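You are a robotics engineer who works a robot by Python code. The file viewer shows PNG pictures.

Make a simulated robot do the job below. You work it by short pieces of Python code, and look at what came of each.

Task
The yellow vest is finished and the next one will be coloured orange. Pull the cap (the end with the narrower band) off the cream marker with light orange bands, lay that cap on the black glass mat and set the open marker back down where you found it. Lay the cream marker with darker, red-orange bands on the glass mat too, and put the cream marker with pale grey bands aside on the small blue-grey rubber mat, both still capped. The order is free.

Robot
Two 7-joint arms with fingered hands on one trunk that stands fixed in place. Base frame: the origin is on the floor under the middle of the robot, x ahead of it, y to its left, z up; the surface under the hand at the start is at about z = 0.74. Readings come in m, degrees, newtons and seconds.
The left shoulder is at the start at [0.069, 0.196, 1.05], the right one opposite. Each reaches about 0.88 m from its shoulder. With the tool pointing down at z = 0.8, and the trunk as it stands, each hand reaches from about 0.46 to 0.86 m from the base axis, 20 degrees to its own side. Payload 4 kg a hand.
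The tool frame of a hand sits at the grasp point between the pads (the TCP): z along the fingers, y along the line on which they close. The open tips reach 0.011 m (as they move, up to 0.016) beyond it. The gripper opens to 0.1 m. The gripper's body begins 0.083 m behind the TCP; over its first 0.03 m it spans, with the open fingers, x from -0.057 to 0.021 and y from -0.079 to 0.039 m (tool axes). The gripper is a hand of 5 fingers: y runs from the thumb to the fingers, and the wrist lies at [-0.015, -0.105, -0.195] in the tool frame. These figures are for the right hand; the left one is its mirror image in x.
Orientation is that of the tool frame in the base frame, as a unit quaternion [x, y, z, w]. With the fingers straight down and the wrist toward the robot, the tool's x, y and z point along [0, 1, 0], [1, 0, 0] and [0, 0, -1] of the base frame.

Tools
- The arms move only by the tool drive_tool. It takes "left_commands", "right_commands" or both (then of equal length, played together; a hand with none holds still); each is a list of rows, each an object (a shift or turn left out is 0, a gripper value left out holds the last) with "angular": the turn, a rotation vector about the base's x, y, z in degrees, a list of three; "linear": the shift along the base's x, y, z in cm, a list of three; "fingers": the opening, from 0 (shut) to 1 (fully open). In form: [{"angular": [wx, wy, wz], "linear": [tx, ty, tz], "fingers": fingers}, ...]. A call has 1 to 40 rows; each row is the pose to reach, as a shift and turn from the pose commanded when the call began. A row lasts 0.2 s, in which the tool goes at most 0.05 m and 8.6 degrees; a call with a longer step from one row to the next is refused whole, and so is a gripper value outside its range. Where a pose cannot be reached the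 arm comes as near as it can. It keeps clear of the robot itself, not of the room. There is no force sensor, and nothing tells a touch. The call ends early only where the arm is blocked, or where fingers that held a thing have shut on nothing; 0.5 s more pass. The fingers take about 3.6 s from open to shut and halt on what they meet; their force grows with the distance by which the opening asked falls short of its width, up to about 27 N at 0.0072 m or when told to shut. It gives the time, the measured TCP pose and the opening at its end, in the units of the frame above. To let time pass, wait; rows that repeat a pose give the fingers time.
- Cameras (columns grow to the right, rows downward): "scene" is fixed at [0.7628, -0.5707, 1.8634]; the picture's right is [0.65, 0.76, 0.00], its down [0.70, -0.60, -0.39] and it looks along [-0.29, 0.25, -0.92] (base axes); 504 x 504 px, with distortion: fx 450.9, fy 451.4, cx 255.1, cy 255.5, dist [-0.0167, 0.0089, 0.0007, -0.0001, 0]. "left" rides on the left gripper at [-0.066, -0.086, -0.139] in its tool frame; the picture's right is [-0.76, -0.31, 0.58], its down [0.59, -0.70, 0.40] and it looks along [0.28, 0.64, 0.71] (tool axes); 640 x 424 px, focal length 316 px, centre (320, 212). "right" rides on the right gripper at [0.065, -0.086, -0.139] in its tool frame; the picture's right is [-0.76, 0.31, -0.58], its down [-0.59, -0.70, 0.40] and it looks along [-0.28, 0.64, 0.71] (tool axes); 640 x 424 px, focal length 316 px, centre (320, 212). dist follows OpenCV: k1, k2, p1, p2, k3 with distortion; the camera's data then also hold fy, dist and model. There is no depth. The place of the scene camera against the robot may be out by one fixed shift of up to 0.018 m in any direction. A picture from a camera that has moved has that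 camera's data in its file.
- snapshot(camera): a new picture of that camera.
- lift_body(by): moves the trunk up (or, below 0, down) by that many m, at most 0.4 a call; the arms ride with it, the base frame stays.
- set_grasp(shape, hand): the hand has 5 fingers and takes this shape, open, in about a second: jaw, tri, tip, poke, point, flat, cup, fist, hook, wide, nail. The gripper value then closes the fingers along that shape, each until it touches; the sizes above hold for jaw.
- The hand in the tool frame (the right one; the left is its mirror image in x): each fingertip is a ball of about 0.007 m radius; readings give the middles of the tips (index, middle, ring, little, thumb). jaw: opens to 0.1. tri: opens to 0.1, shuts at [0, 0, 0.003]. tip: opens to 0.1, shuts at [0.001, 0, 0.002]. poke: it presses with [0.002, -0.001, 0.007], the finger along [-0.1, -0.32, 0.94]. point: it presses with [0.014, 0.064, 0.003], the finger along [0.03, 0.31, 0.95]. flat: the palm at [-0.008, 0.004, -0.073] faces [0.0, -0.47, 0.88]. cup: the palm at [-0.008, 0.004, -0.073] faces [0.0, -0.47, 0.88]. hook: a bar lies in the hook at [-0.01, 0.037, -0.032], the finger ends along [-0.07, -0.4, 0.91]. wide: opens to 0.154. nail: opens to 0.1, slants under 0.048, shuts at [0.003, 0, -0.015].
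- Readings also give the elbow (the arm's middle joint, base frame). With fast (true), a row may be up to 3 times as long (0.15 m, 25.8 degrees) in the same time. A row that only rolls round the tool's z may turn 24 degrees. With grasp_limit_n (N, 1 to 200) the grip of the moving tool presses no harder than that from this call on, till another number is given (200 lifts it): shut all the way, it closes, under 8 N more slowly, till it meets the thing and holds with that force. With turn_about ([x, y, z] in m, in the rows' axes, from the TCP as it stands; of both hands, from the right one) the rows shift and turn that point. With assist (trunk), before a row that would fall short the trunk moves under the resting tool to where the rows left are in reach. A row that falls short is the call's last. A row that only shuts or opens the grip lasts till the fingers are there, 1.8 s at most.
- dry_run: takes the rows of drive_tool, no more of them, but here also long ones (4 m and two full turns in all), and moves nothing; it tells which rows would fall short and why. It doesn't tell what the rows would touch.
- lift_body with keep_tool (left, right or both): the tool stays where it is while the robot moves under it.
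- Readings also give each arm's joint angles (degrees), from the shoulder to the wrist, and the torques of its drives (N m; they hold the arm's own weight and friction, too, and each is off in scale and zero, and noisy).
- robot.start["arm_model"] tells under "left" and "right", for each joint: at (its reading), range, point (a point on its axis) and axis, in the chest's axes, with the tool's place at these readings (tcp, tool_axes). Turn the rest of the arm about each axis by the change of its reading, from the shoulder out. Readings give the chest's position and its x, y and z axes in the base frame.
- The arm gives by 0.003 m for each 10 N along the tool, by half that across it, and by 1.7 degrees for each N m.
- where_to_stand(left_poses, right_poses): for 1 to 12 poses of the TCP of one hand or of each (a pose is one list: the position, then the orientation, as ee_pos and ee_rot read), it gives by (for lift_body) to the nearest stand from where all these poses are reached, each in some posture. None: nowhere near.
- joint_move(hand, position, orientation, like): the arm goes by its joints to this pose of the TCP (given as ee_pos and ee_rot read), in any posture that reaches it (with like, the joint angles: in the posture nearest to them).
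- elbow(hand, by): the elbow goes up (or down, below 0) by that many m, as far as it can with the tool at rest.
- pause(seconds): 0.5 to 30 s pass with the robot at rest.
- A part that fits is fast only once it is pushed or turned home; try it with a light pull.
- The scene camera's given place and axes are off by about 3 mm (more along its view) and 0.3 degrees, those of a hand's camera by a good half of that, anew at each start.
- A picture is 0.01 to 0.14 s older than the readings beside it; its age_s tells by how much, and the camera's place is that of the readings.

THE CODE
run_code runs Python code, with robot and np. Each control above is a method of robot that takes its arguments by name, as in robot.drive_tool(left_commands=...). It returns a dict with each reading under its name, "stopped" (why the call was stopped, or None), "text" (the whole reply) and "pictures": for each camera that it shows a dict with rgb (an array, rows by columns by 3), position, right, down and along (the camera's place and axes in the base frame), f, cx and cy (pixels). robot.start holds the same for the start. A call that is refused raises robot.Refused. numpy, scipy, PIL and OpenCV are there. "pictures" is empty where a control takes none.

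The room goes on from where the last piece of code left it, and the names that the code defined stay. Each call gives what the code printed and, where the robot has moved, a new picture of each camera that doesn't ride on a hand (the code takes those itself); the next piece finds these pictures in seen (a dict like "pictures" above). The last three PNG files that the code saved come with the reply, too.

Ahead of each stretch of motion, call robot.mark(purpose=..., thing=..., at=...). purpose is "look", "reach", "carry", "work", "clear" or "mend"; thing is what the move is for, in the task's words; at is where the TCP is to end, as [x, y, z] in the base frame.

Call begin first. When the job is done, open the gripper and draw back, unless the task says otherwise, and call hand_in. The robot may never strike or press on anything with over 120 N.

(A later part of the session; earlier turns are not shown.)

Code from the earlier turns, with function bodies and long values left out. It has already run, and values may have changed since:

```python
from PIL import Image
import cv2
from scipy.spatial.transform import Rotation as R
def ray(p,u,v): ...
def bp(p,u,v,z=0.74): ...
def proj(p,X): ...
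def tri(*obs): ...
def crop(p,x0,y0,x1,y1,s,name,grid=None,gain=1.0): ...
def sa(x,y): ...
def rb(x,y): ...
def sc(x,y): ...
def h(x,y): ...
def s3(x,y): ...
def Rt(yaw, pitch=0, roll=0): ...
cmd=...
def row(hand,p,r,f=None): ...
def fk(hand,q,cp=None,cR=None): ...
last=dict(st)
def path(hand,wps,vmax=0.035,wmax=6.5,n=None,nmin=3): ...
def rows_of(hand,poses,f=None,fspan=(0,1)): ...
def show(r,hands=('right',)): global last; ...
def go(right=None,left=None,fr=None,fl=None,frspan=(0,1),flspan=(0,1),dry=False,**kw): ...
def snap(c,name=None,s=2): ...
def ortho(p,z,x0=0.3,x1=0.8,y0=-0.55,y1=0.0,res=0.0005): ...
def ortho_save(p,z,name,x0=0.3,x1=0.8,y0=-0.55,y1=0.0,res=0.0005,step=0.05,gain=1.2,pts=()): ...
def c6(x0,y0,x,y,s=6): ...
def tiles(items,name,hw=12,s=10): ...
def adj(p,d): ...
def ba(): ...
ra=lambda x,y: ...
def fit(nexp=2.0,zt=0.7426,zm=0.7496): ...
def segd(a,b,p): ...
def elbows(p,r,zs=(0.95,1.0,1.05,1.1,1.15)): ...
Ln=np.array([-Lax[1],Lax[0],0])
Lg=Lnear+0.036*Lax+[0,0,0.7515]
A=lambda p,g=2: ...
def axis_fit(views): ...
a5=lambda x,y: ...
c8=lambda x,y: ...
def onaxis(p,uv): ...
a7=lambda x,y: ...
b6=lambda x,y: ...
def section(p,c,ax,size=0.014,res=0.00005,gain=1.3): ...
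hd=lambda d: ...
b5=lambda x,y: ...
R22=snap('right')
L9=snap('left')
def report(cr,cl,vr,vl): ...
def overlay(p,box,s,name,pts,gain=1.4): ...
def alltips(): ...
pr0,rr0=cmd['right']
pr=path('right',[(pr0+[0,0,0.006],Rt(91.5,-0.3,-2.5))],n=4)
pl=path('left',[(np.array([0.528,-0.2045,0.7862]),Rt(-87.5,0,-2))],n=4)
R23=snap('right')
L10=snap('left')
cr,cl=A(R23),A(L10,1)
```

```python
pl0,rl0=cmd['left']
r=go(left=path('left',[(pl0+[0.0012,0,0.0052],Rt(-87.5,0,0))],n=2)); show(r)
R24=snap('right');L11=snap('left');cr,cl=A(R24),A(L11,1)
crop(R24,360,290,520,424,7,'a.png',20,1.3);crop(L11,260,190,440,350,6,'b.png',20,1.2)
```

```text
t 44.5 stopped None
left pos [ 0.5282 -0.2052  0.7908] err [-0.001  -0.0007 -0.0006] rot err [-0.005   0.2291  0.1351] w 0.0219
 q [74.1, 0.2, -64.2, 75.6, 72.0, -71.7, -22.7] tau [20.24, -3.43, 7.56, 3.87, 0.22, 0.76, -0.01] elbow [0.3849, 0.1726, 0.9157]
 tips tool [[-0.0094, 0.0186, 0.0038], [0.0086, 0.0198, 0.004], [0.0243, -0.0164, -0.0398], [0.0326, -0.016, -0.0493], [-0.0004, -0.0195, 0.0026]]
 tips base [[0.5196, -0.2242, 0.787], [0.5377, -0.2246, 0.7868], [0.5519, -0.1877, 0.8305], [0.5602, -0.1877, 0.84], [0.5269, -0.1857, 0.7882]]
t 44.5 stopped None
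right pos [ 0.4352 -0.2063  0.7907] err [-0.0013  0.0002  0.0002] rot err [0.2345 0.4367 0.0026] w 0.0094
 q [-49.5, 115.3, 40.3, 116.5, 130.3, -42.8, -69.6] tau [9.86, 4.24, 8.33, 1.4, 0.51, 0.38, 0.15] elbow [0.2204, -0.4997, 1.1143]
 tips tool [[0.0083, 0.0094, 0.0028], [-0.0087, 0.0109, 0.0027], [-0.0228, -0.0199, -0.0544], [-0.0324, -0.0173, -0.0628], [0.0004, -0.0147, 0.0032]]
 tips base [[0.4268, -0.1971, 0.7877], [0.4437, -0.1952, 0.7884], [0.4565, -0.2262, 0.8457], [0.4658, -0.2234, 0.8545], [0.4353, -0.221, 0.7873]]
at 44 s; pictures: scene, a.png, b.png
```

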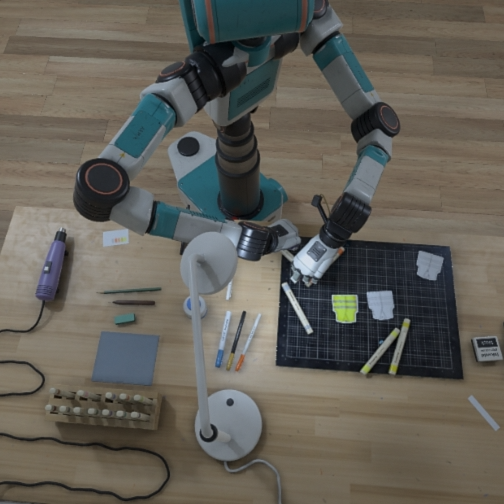

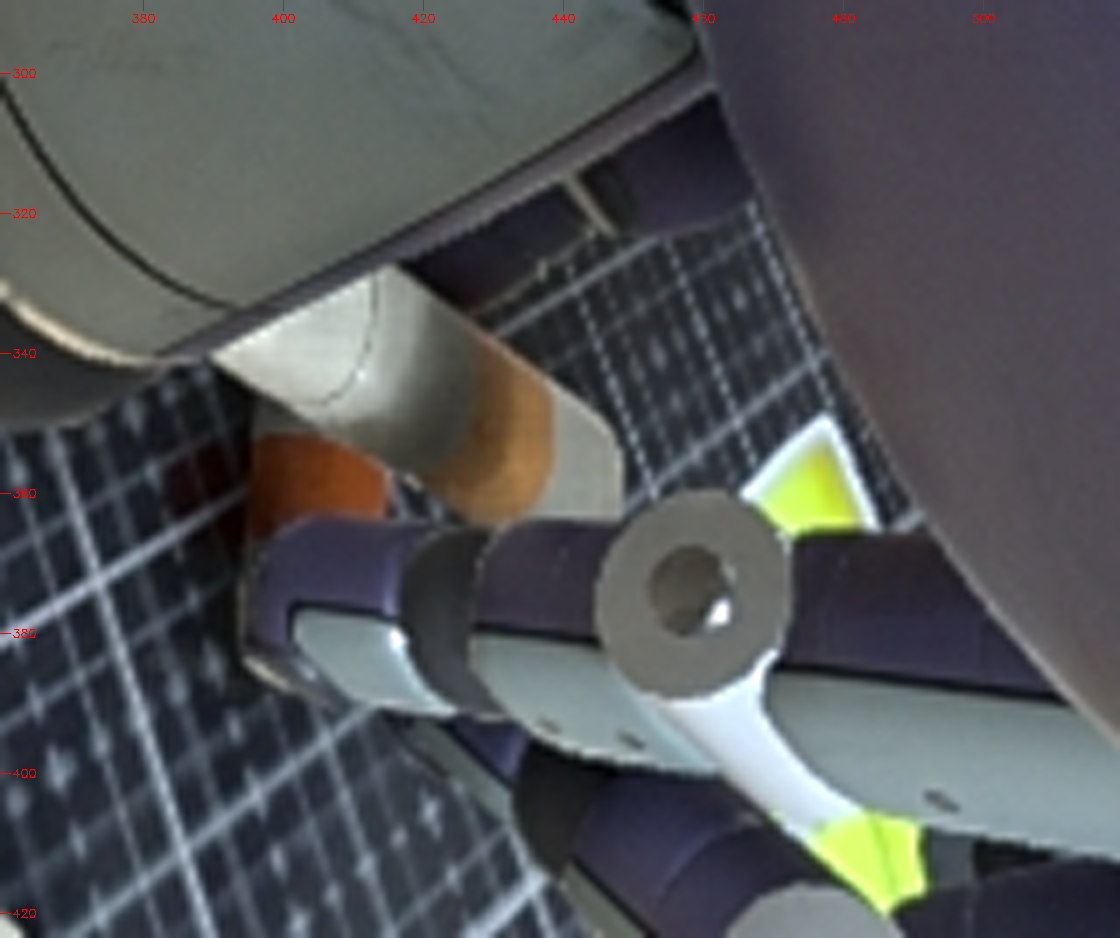

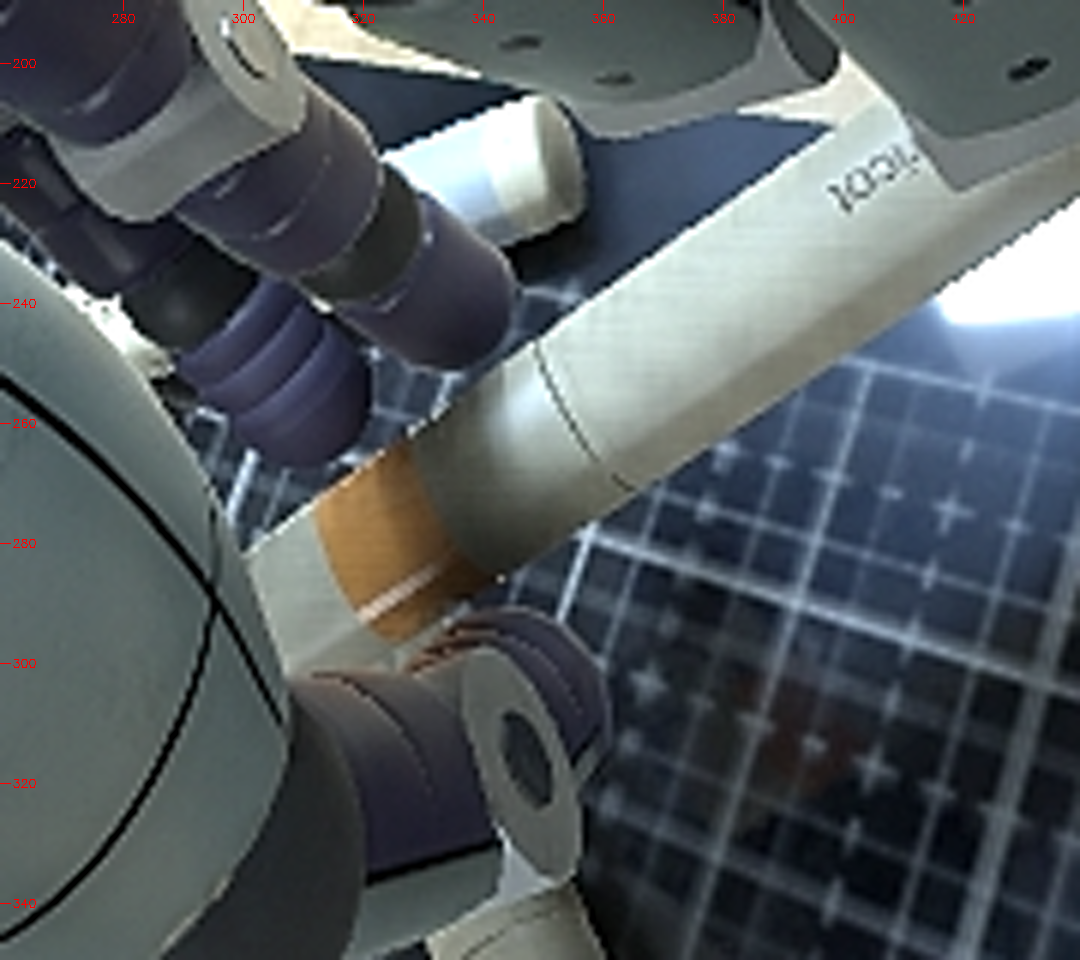

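```python
print('index',tri((cr,*a7(328,592)),(cl,*b6(446,303))),alltips()[0])
print('band',tri((cr,*a7(487,438)),(cl,*b6(405,539))))
print('seam',tri((cr,*a7(326,341)),(cl,*b6(585,413))))
```

```text
index (array([ 0.5187, -0.2243,  0.7904]), [np.float64(0.00014872636806042728), np.float64(0.00014872636806032336)]) [ 0.5196 -0.2242  0.787 ]
band (array([ 0.5305, -0.2042,  0.7937]), [np.float64(0.0012956662715203264), np.float64(0.0012956662715202679)])
seam (array([ 0.5103, -0.2057,  0.7925]), [np.float64(0.000954495250040733), np.float64(0.0009544952500407046)])
at 44 s; pictures: none, as the robot has not moved
```

```python
pl0,rl0=cmd['left']
r=go(left=[(pl0+[0,0,0.0012],rl0)]*4,fl=0.0,flspan=(0,0.2),grasp_limit_n=14); show(r)
R25=snap('right');L12=snap('left');cr,cl=A(R25),A(L12,1)
crop(R25,360,290,520,424,7,'a.png',20,1.3);crop(L12,260,190,440,350,6,'b.png',20,1.2)
```

```text
t 45.8 stopped None
left pos [ 0.5295 -0.204   0.793 ] err [0.0003 0.0005 0.0004] rot err [-0.005   0.2291  0.1351] w 0.0102
 q [74.3, 0.2, -64.0, 75.8, 72.1, -71.8, -22.6] tau [20.18, -2.96, 7.42, 3.9, 0.09, 0.68, 0.16] elbow [0.3868, 0.1705, 0.9156]
 tips tool [[-0.0079, 0.0114, 0.003], [0.0091, 0.0116, 0.0026], [0.0227, -0.0179, -0.0453], [0.0323, -0.0169, -0.054], [0.0004, -0.0148, 0.003]]
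 tips base [[0.5221, -0.2158, 0.79], [0.5391, -0.2152, 0.7904], [0.5515, -0.1851, 0.8382], [0.5612, -0.1856, 0.8469], [0.5292, -0.1892, 0.79]]
t 45.8 stopped None
right pos [ 0.4353 -0.2062  0.7908] err [-0.0012  0.0003  0.0003] rot err [0.2345 0.4367 0.0026] w 0.0095
 q [-49.5, 115.3, 40.3, 116.5, 130.3, -42.8, -69.6] tau [9.37, 4.87, 8.07, 1.39, 0.54, 0.38, 0.21] elbow [0.2204, -0.4997, 1.1143]
 tips tool [[0.0083, 0.0094, 0.0028], [-0.0093, 0.0095, 0.0027], [-0.0228, -0.0199, -0.0544], [-0.0324, -0.0173, -0.0628], [0.0004, -0.0147, 0.0032]]
 tips base [[0.4269, -0.197, 0.7878], [0.4444, -0.1964, 0.7885], [0.4566, -0.2261, 0.8458], [0.4659, -0.2233, 0.8546], [0.4354, -0.2209, 0.7874]]
at 46 s; pictures: scene, a.png, b.png
```

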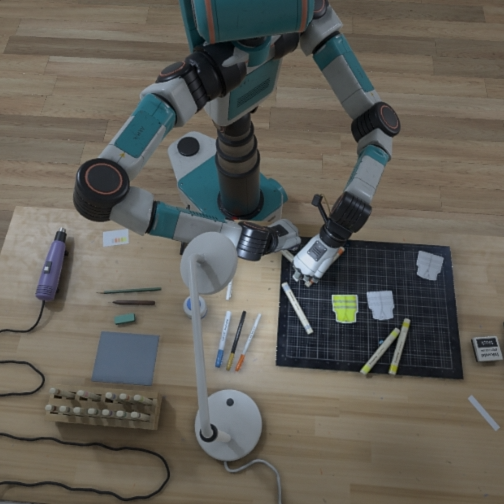

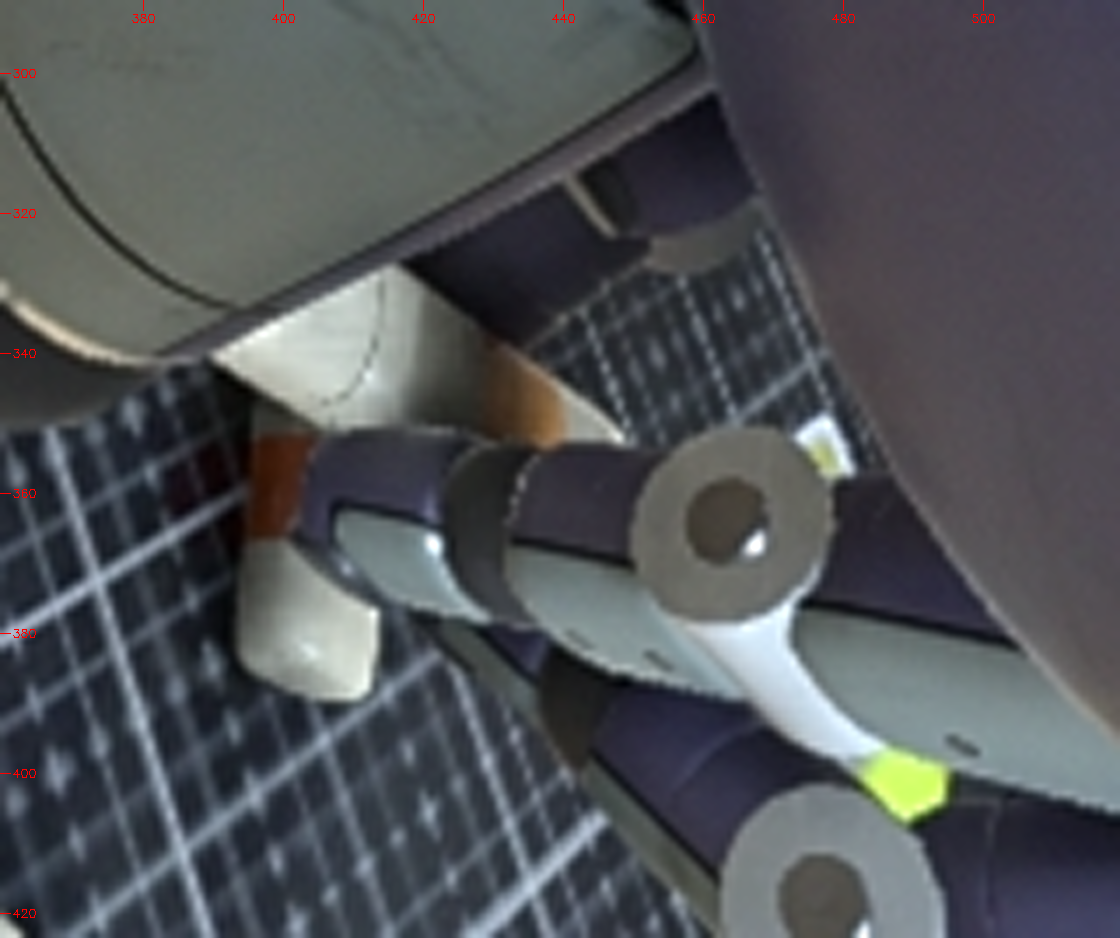

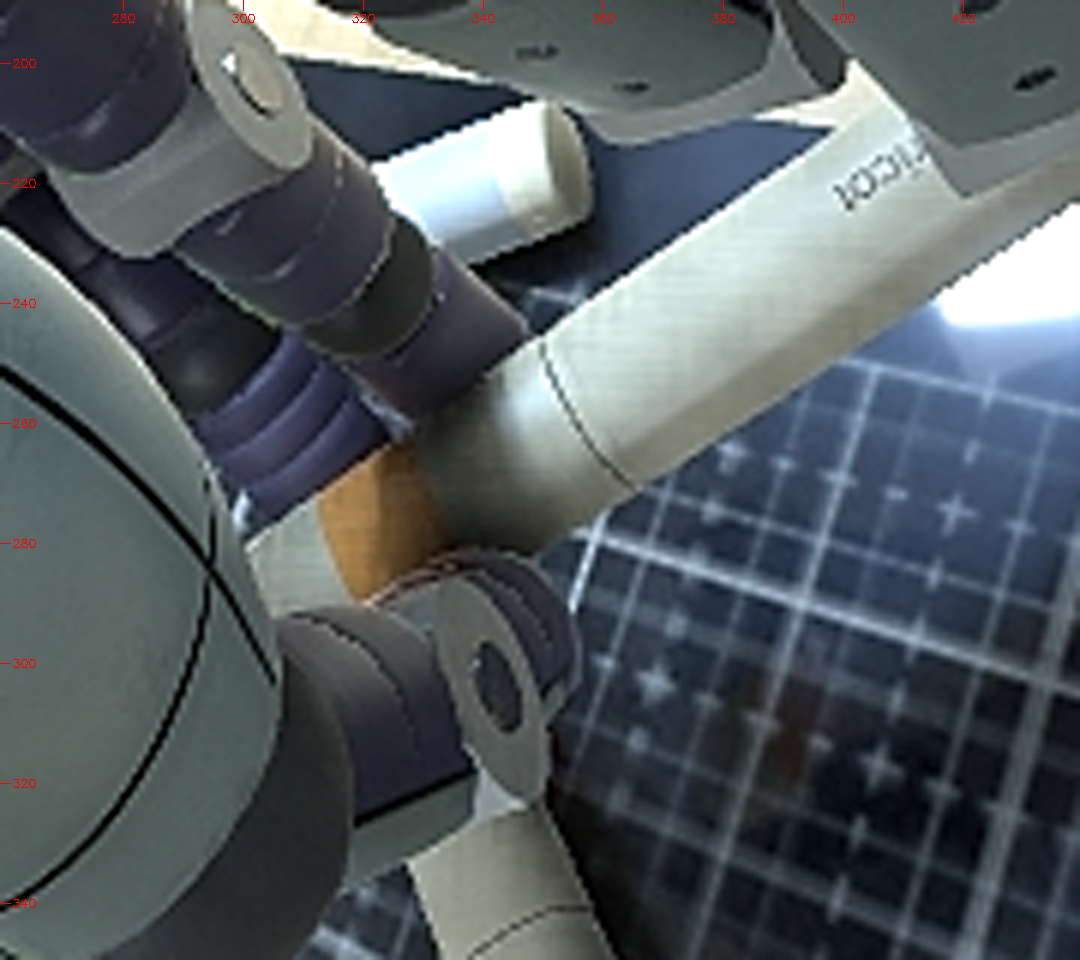

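```python
pax=np.array([np.cos(np.radians(2.8)),np.sin(np.radians(2.8)),0.025]);pax/=np.linalg.norm(pax)
pL0,rL0=cmd['left'];pR0,rR0=cmd['right']
robot.mark(purpose='work',thing='cap of the cream marker with light orange bands',at=(pL0+0.045*pax).tolist())
ds=(0.0003,0.0015,0.004,0.008)
r=go(left=[(pL0+0.8*a*pax,rL0) for a in ds],right=[(pR0-0.2*a*pax,rR0) for a in ds],grasp_limit_n=19)
R26=snap('right');L13=snap('left')
crop(R26,240,200,480,410,5,'a.png',20,1.3);crop(L13,260,190,440,350,6,'b.png',20,1.2)
```

```text
t 47.1 stopped None
right pos [ 0.4388 -0.2059  0.7914] err [0.0039 0.0007 0.0009] rot err [ 0.2415  0.0935 -0.1129] w 0.0069
 q [-49.5, 115.3, 40.4, 116.4, 130.2, -42.7, -69.6] tau [8.44, 4.24, 6.73, 4.27, 0.95, -0.58, 0.4] elbow [0.2204, -0.4997, 1.1143]
 tips tool [[0.0089, 0.0088, 0.003], [-0.0093, 0.0095, 0.0027], [-0.0228, -0.0199, -0.0544], [-0.0324, -0.0173, -0.0628], [0.0004, -0.0147, 0.0032]]
 tips base [[0.4298, -0.1973, 0.7881], [0.448, -0.1962, 0.7892], [0.4598, -0.2258, 0.8465], [0.469, -0.2231, 0.8553], [0.4389, -0.2206, 0.788]]
left pos [ 0.5321 -0.2046  0.7917] err [-0.0035 -0.0004 -0.0011] rot err [-0.122   0.3411  0.0206] w 0.0076
 q [74.5, -0.2, -63.8, 74.5, 72.6, -71.9, -23.6] tau [21.23, -0.8, 8.44, 2.66, -0.96, 1.38, -0.24] elbow [0.3879, 0.1689, 0.92]
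 tips tool [[-0.0092, 0.0101, 0.0031], [0.0086, 0.0095, 0.0027], [0.0223, -0.02, -0.0541], [0.0314, -0.0167, -0.0616], [-0.0007, -0.0137, 0.0028]]
 tips base [[0.5233, -0.2151, 0.7887], [0.5411, -0.2137, 0.789], [0.5538, -0.1835, 0.8456], [0.5631, -0.1864, 0.8531], [0.5308, -0.191, 0.7889]]
at 47 s; pictures: scene, a.png, b.png
```

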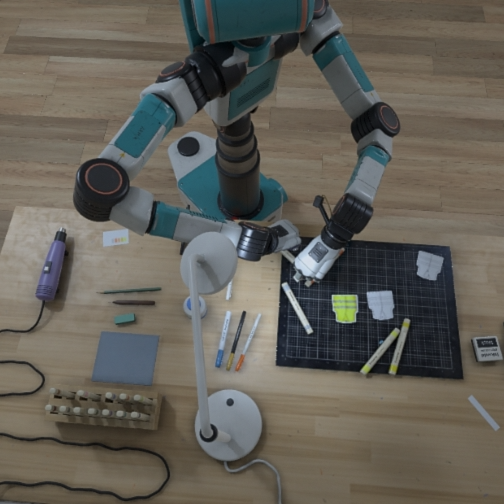

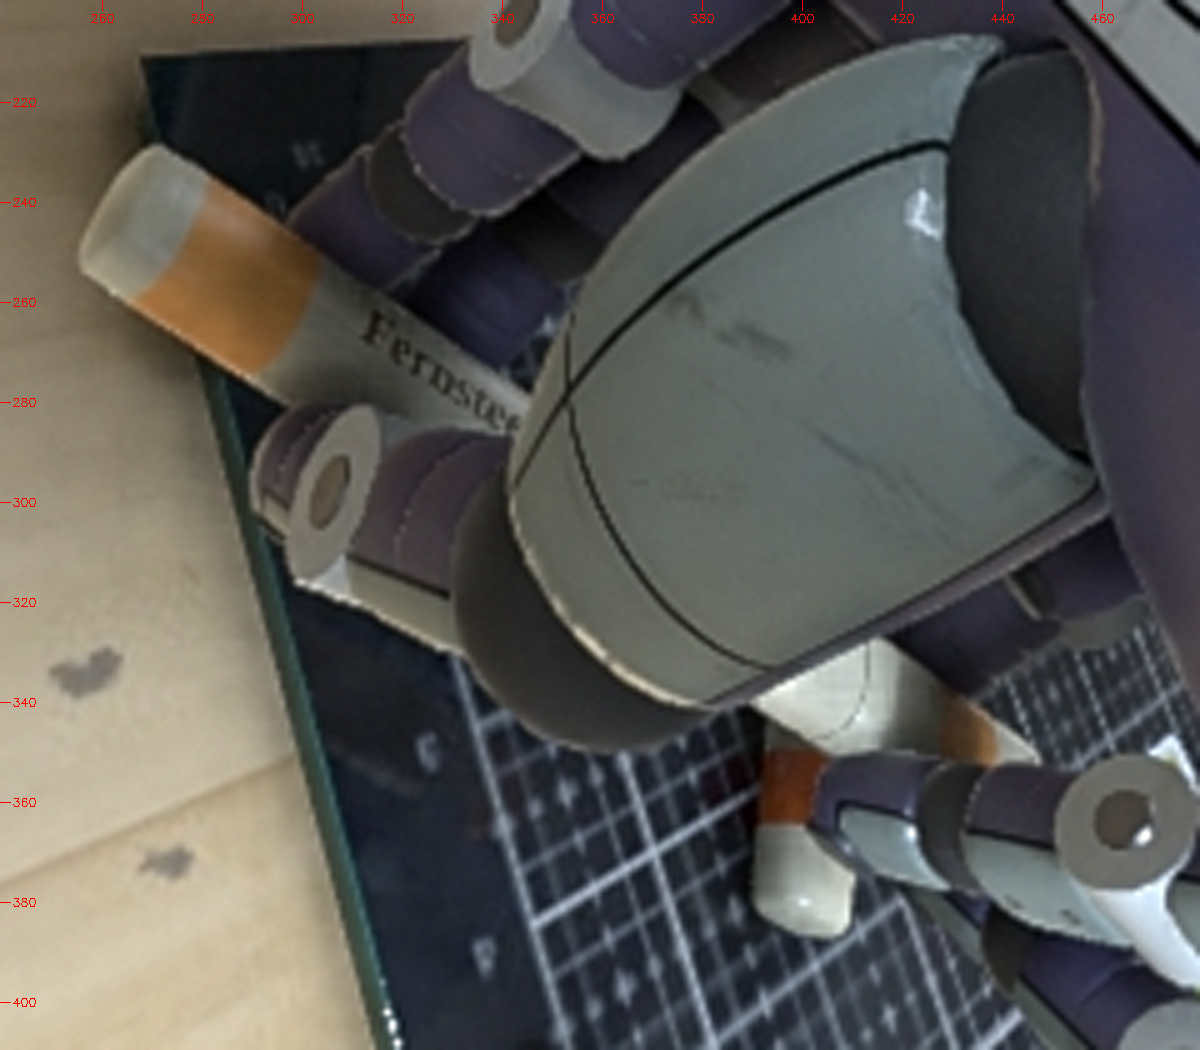

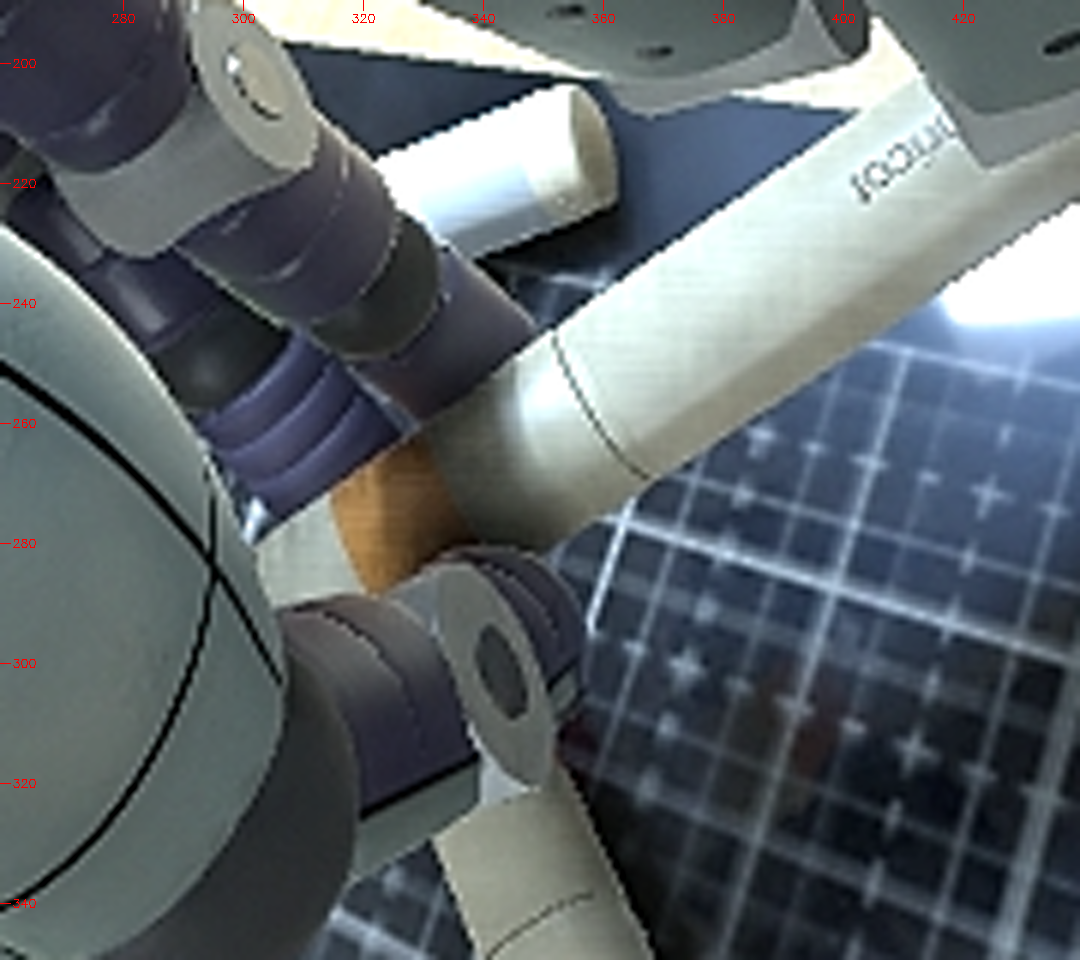

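```python
ds=(0.0015,0.0035,0.006,0.008)
pL1=cmd['left'][0];pR1=cmd['right'][0]
r=go(left=[(pL1+0.5*a*pax,rL0) for a in ds],right=[(pR1-0.5*a*pax,rR0) for a in ds],grasp_limit_n=23)
R27=snap('right');L14=snap('left')
crop(R27,240,200,480,410,5,'a.png',20,1.3);crop(L14,260,190,440,350,6,'b.png',20,1.2)
```

```text
t 48.4 stopped None
right pos [ 0.4306 -0.2062  0.7913] err [-0.0003  0.0006  0.0009] rot err [ 0.1215  0.3207 -0.0002] w 0.0068
 q [-48.8, 114.5, 39.8, 117.7, 129.4, -42.7, -68.9] tau [9.04, 5.07, 8.09, 0.78, 0.58, 0.43, 0.1] elbow [0.2178, -0.4986, 1.1146]
 tips tool [[0.0093, 0.0101, 0.0038], [-0.007, 0.0113, 0.0032], [-0.0228, -0.0199, -0.0544], [-0.0324, -0.0173, -0.0628], [0.0011, -0.0139, 0.0018]]
 tips base [[0.4212, -0.1963, 0.7872], [0.4374, -0.1947, 0.7885], [0.4518, -0.226, 0.8464], [0.461, -0.2232, 0.8552], [0.4299, -0.2201, 0.7894]]
left pos [ 0.5392 -0.2042  0.795 ] err [-0.0004 -0.0002  0.0021] rot err [-0.005   0.2291  0.1351] w 0.0075
 q [74.8, -0.5, -63.5, 73.1, 72.8, -71.8, -24.7] tau [19.29, -2.69, 7.3, 3.9, 0.11, 0.93, 0.04] elbow [0.3864, 0.1642, 0.9207]
 tips tool [[-0.0096, 0.0106, 0.0024], [0.012, 0.0096, 0.003], [0.0229, -0.0192, -0.055], [0.0314, -0.0167, -0.0616], [-0.0004, -0.0129, 0.0033]]
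 tips base [[0.5301, -0.2152, 0.7926], [0.5516, -0.2132, 0.792], [0.5614, -0.184, 0.8499], [0.57, -0.1861, 0.8565], [0.5382, -0.1913, 0.7917]]
at 48 s; pictures: scene, a.png, b.png
```

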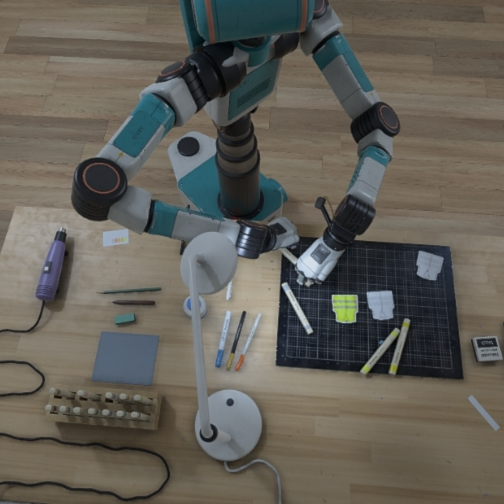

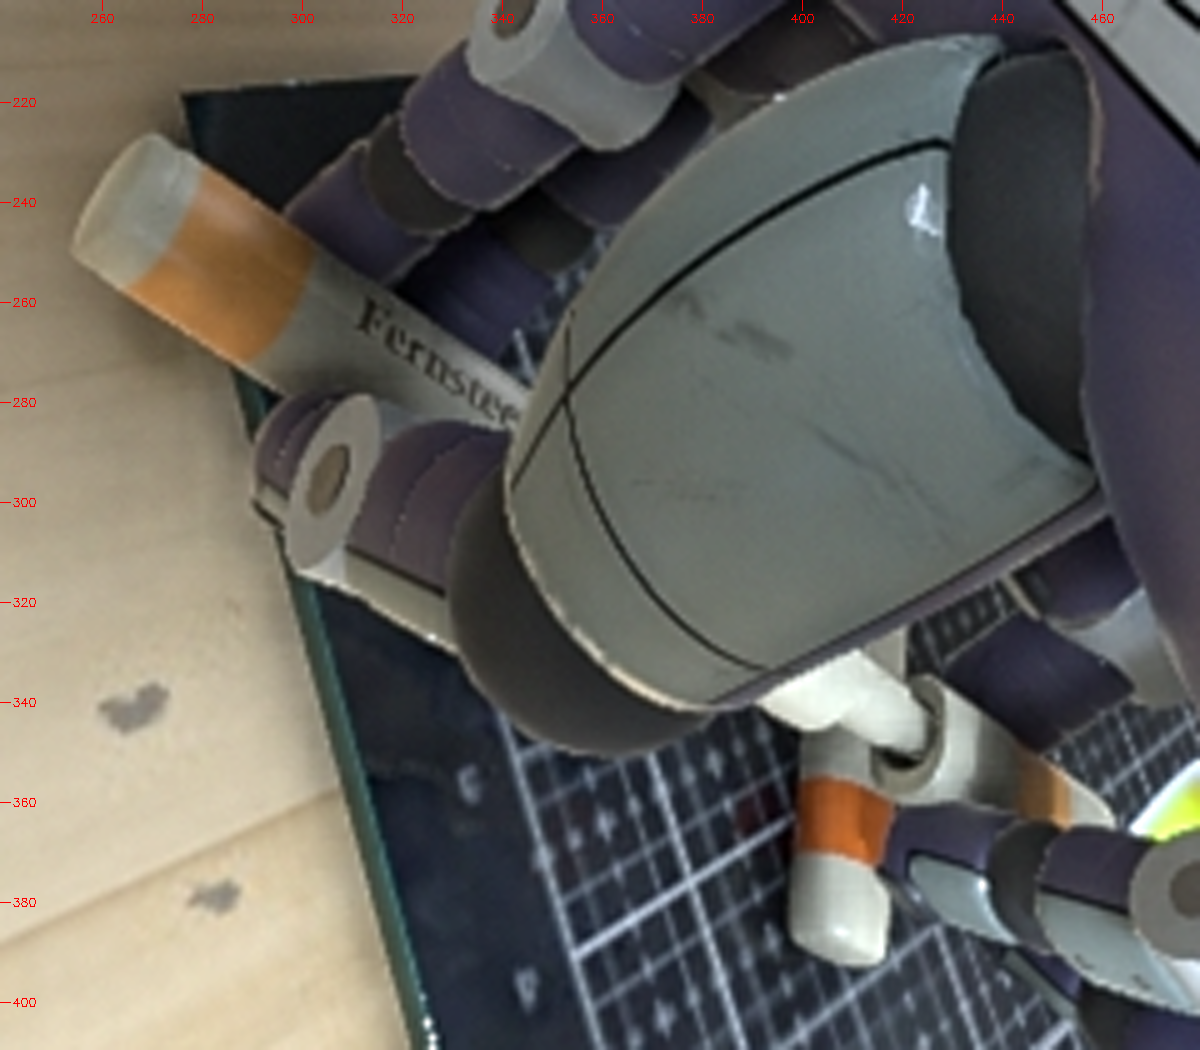

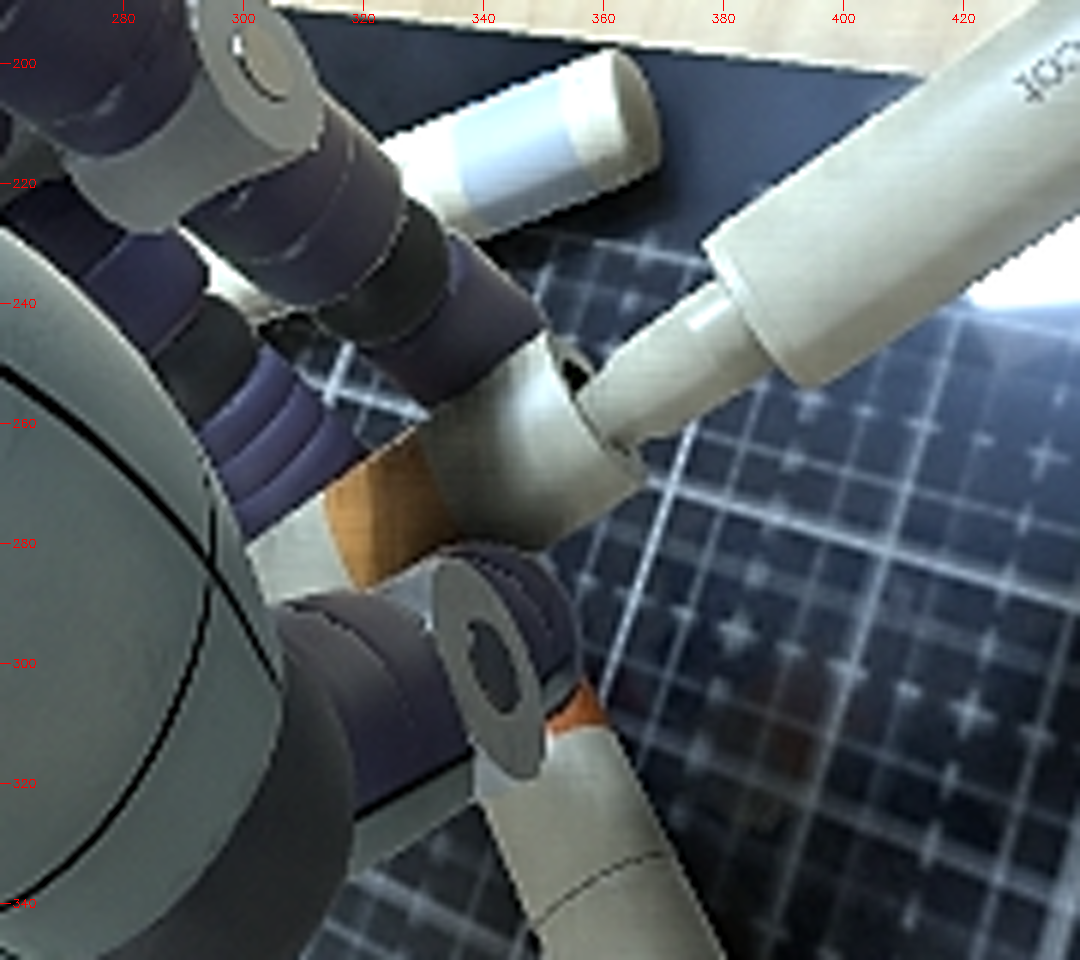

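```python
ds=(0.007,0.018,0.028,0.034)
pL1=cmd['left'][0];pR1=cmd['right'][0]
r=go(left=[(pL1+0.95*a*pax,rL0) for a in ds],right=[(pR1-0.05*a*pax,rR0) for a in ds],grasp_limit_n=10)
R28=snap('right');L15=snap('left')
crop(L15,260,150,480,350,5,'c.png',20,1.2)
Cp=np.array([0.628,-0.05,0.760]);Lp=Lg+0.001*Ln;Lp[2]=0.7525;RLp=Rt(46.9,-0.3,-1.2)
if r['stopped'] is None and r['left_gripper_width']>0.004 and r['right_gripper_width']>0.004:
    robot.mark(purpose='carry',thing='cap of the light orange marker to the black glass mat, and the open marker back to its place',at=Cp.tolist())
    pl=path('left',[([0.605,-0.12,0.80],Rt(-74)),(Cp+[0,0,0.012],Rt(-62))],n=12)
    pr=path('right',[(Lp+[-0.001,0.003,0.030],Rt(50,-0.3,-1.3)),(Lp+[0,0,0.012],RLp)],vmax=0.012,n=12)
    r=go(left=pl,right=pr)
    R29=snap('right','a.png');L16=snap('left','b.png')
```

```text
t 49.7 stopped None
right pos [ 0.4298 -0.2058  0.7908] err [0.0006 0.0011 0.0005] rot err [0.2345 0.4367 0.0026] w 0.0112
 q [-48.8, 114.4, 39.7, 117.7, 129.4, -42.8, -68.9] tau [8.9, 5.43, 8.38, 1.16, 0.64, 0.54, 0.03] elbow [0.219, -0.5002, 1.1114]
 tips tool [[0.0093, 0.0101, 0.0038], [-0.0087, 0.0108, 0.0048], [-0.0228, -0.0199, -0.0544], [-0.0324, -0.0173, -0.0628], [0.0011, -0.0148, 0.003]]
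 tips base [[0.4204, -0.1959, 0.7868], [0.4384, -0.1947, 0.7864], [0.4511, -0.2257, 0.8458], [0.4604, -0.2229, 0.8546], [0.4292, -0.2206, 0.7876]]
left pos [ 0.5732 -0.2025  0.795 ] err [ 0.0014 -0.0001  0.0013] rot err [-0.005   0.2291  0.0206] w 0.0094
 q [79.2, -2.0, -66.3, 63.4, 79.1, -68.9, -30.9] tau [20.51, -2.04, 7.72, 3.3, 0.18, 0.78, -0.09] elbow [0.3917, 0.1553, 0.9447]
 tips tool [[-0.0079, 0.0093, 0.0032], [0.009, 0.0108, 0.0039], [0.0229, -0.0192, -0.055], [0.0314, -0.0167, -0.0616], [0.0002, -0.0148, 0.0034]]
 tips base [[0.5657, -0.2121, 0.7918], [0.5827, -0.2129, 0.7911], [0.5955, -0.1823, 0.8499], [0.6041, -0.1844, 0.8565], [0.5727, -0.1877, 0.7916]]
t 52.5 stopped None
right pos [ 0.4413 -0.2334  0.7663] err [0.0013 0.0008 0.0018] rot err [-0.0147 -0.1541  0.3951] w 0.0123
 q [-33.5, 113.7, 16.0, 128.4, 74.3, -19.6, 13.7] tau [8.19, 6.59, 7.79, 2.11, -0.05, 0.77, 0.15] elbow [0.1889, -0.5063, 1.1366]
 tips tool [[0.0093, 0.0101, 0.0038], [-0.0086, 0.0119, 0.0031], [-0.0228, -0.0199, -0.0544], [-0.0324, -0.0173, -0.0628], [0.0011, -0.0148, 0.003]]
 tips base [[0.4414, -0.2197, 0.7624], [0.4558, -0.2305, 0.7635], [0.4434, -0.2629, 0.8211], [0.452, -0.2674, 0.8297], [0.4305, -0.2436, 0.7632]]
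left pos [ 0.6273 -0.0509  0.7734] err [-0.0007 -0.0009  0.0014] rot err [-0.0277  0.1112  0.0169] w 0.0099
 q [74.4, 18.8, -64.0, 79.2, 69.5, -64.8, -10.6] tau [20.82, -0.04, 7.61, 3.01, -0.02, 0.89, 0.0] elbow [0.3767, 0.2817, 0.9201]
 tips tool [[-0.0079, 0.0093, 0.0032], [0.009, 0.0108, 0.0039], [0.0229, -0.0192, -0.055], [0.0314, -0.0167, -0.0616], [0.0005, -0.0152, 0.0029]]
 tips base [[0.6247, -0.0628, 0.7702], [0.6403, -0.0562, 0.7695], [0.6386, -0.0232, 0.8284], [0.6473, -0.0214, 0.8349], [0.6206, -0.0372, 0.7705]]
at 52 s; pictures: scene, c.png, a.png, b.png
```

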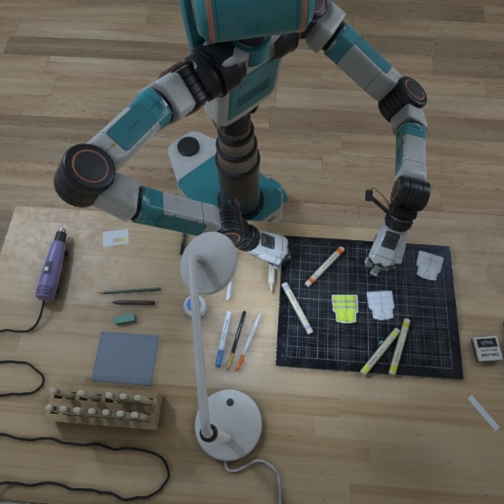

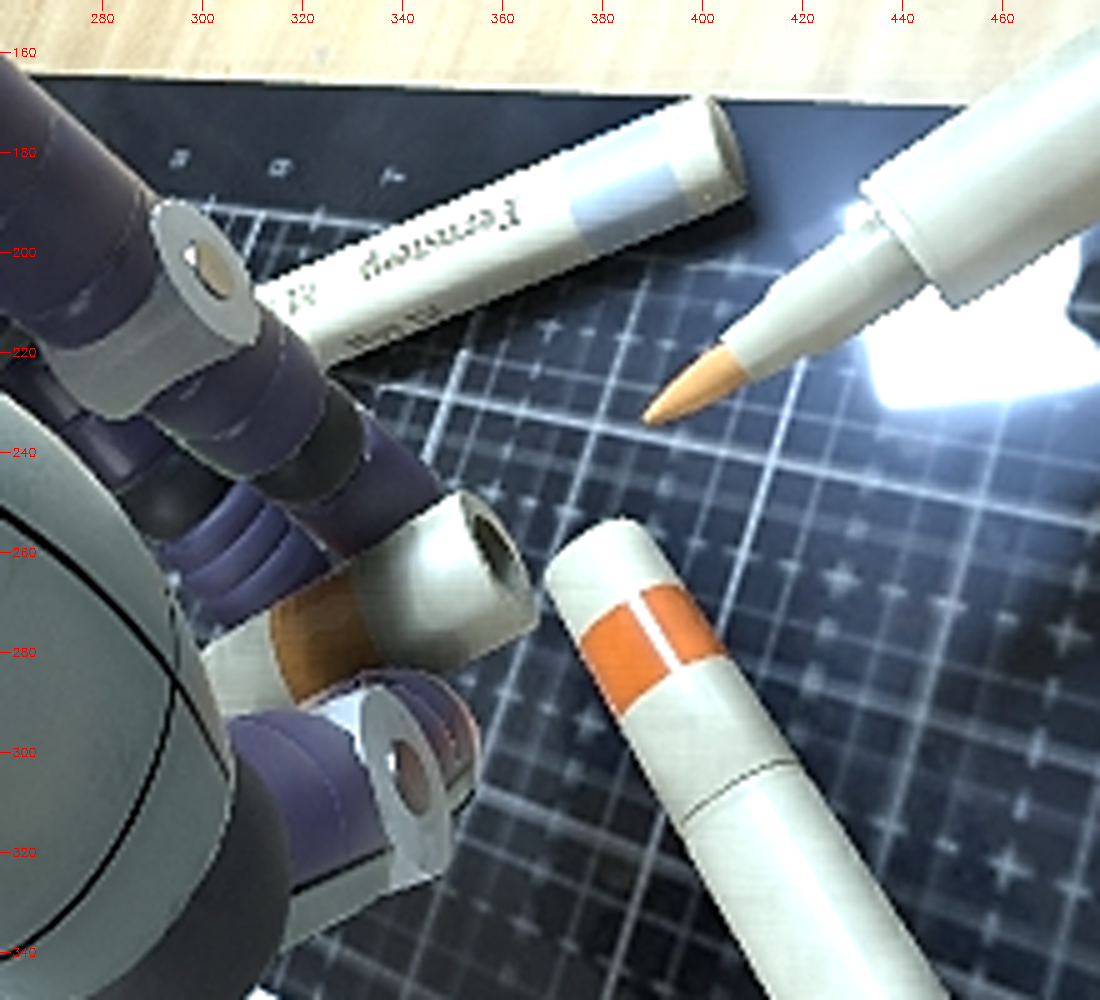

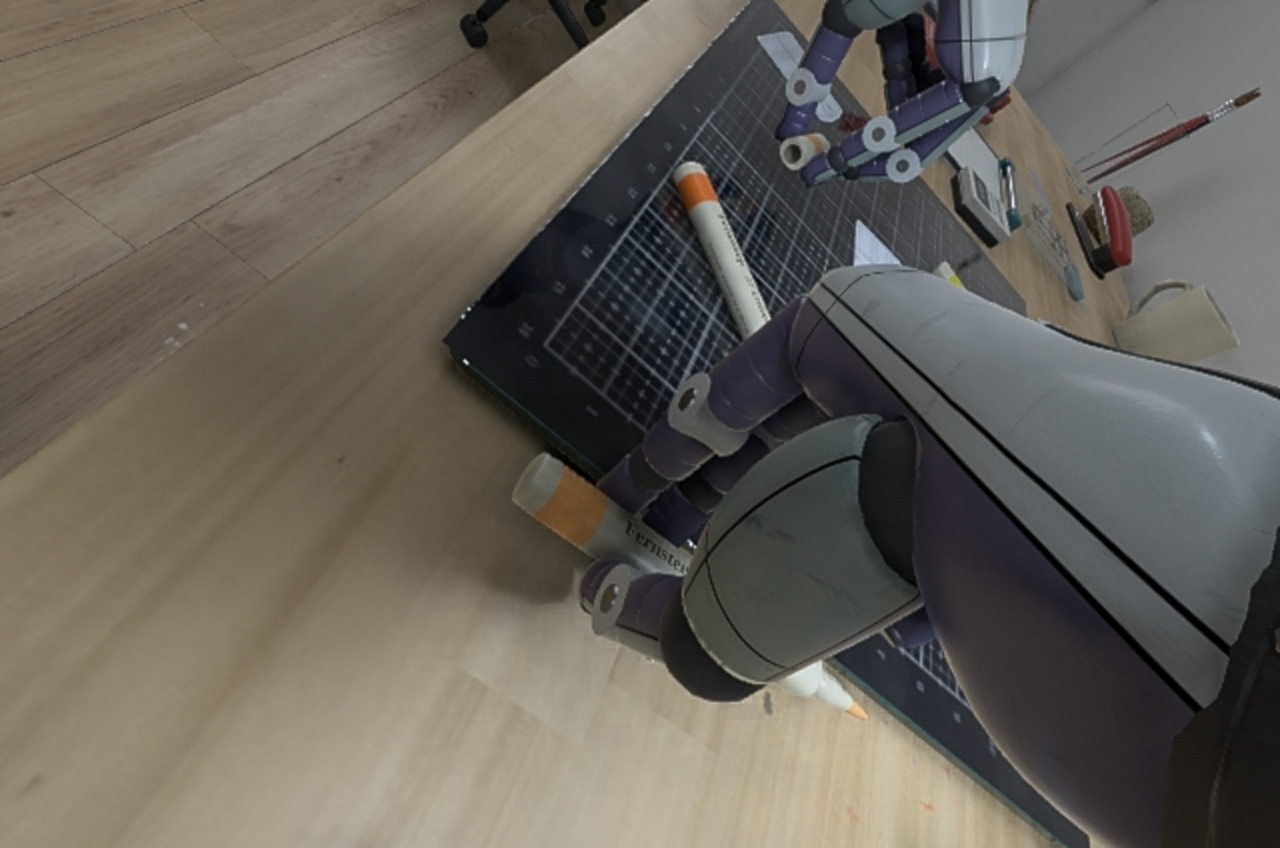

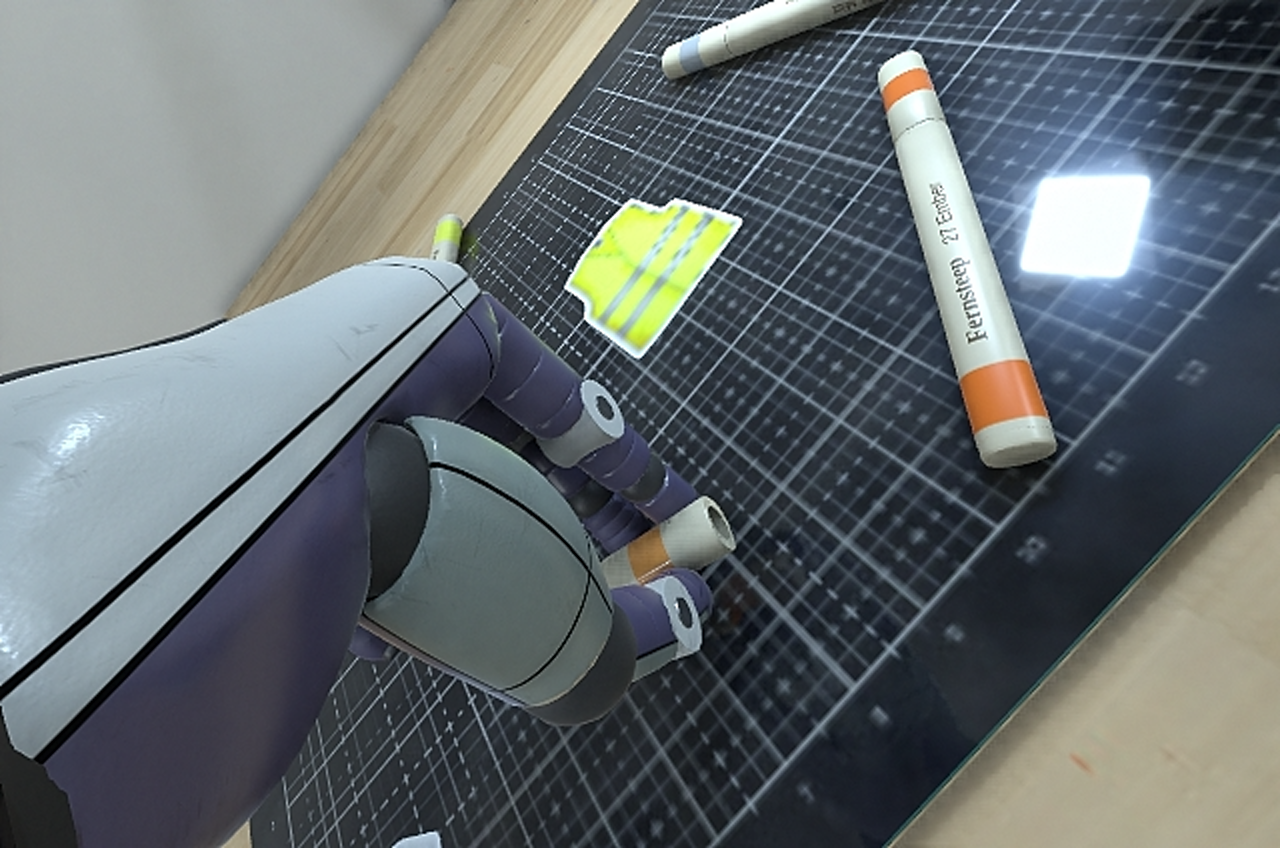

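```python
Lp2=Lp-0.0015*Ln;Lp2[2]=0.7518;Cp2=Cp.copy();Cp2[2]=0.7592
r=go(left=path('left',[(Cp2,Rt(-62))],n=4),right=path('right',[(Lp2,RLp)],n=4))
robot.mark(purpose='clear',thing='cap and open light orange marker',at=(Cp2+[0,0,0.04]).tolist())
r=go(left=[cmd['left']],right=[cmd['right']],fl=0.25,fr=0.22)
R30=snap('right','a.png');L17=snap('left','b.png')
```

```text
t 53.8 stopped None
right pos [ 0.4396 -0.2341  0.7529] err [0.0006 0.0012 0.0011] rot err [ 0.0321 -0.0493 -0.0736] w 0.0126
 q [-37.0, 112.8, 17.6, 128.0, 69.7, -19.6, 16.9] tau [7.53, 6.34, 7.34, 2.56, -0.23, 0.77, 0.11] elbow [0.19, -0.5085, 1.1276]
 tips tool [[0.0093, 0.0101, 0.0038], [-0.0086, 0.0119, 0.0031], [-0.0228, -0.0199, -0.0544], [-0.0324, -0.0173, -0.0628], [0.0011, -0.0148, 0.003]]
 tips base [[0.4398, -0.2204, 0.749], [0.4541, -0.2313, 0.7501], [0.4415, -0.2637, 0.8076], [0.4501, -0.2683, 0.8163], [0.4287, -0.2442, 0.7498]]
left pos [ 0.6271 -0.0503  0.7594] err [-0.0009 -0.0003  0.0002] rot err [0.0835 0.1389 0.0169] w 0.0102
 q [73.3, 18.6, -64.3, 78.3, 68.9, -63.6, -11.5] tau [20.83, -0.16, 7.96, 3.43, 0.16, 0.75, 0.06] elbow [0.3757, 0.276, 0.914]
 tips tool [[-0.0079, 0.0093, 0.0032], [0.0082, 0.01, 0.0031], [0.0229, -0.0192, -0.055], [0.0314, -0.0167, -0.0616], [0.0, -0.0154, 0.0027]]
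 tips base [[0.6245, -0.0622, 0.7562], [0.639, -0.0553, 0.7563], [0.6384, -0.0227, 0.8144], [0.6471, -0.0209, 0.821], [0.6199, -0.0367, 0.7567]]
t 55.5 stopped None
right pos [ 0.4395 -0.2342  0.7525] err [0.0005 0.0011 0.0007] rot err [ 0.0321 -0.0493 -0.0736] w 0.0223
 q [-37.0, 112.8, 17.6, 128.0, 69.6, -19.5, 16.9] tau [7.79, 6.66, 7.82, 1.48, -0.08, 0.77, 0.14] elbow [0.19, -0.5085, 1.1276]
 tips tool [[0.0086, 0.0138, 0.0029], [-0.0092, 0.0159, 0.0041], [-0.0228, -0.0199, -0.0544], [-0.0324, -0.0173, -0.0628], [0.001, -0.0208, 0.0018]]
 tips base [[0.4427, -0.2183, 0.7495], [0.4572, -0.2289, 0.7487], [0.4414, -0.2638, 0.8072], [0.45, -0.2684, 0.8159], [0.4246, -0.2487, 0.7505]]
left pos [ 0.6271 -0.0504  0.7597] err [-0.0009 -0.0004  0.0005] rot err [ 0.0834  0.1389 -0.2332] w 0.0259
 q [73.3, 18.6, -64.3, 78.3, 69.0, -63.6, -11.5] tau [20.51, 0.17, 7.01, 3.15, 0.07, 0.75, 0.09] elbow [0.3757, 0.276, 0.914]
 tips tool [[-0.0085, 0.0207, 0.0036], [0.0076, 0.0184, 0.0029], [0.0242, -0.0171, -0.0418], [0.0327, -0.016, -0.0521], [-0.0009, -0.021, 0.0035]]
 tips base [[0.6292, -0.0727, 0.7561], [0.6424, -0.0631, 0.7567], [0.6406, -0.0241, 0.8015], [0.6487, -0.0211, 0.8118], [0.6165, -0.0322, 0.7563]]
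at 55 s; pictures: scene, a.png, b.png
```

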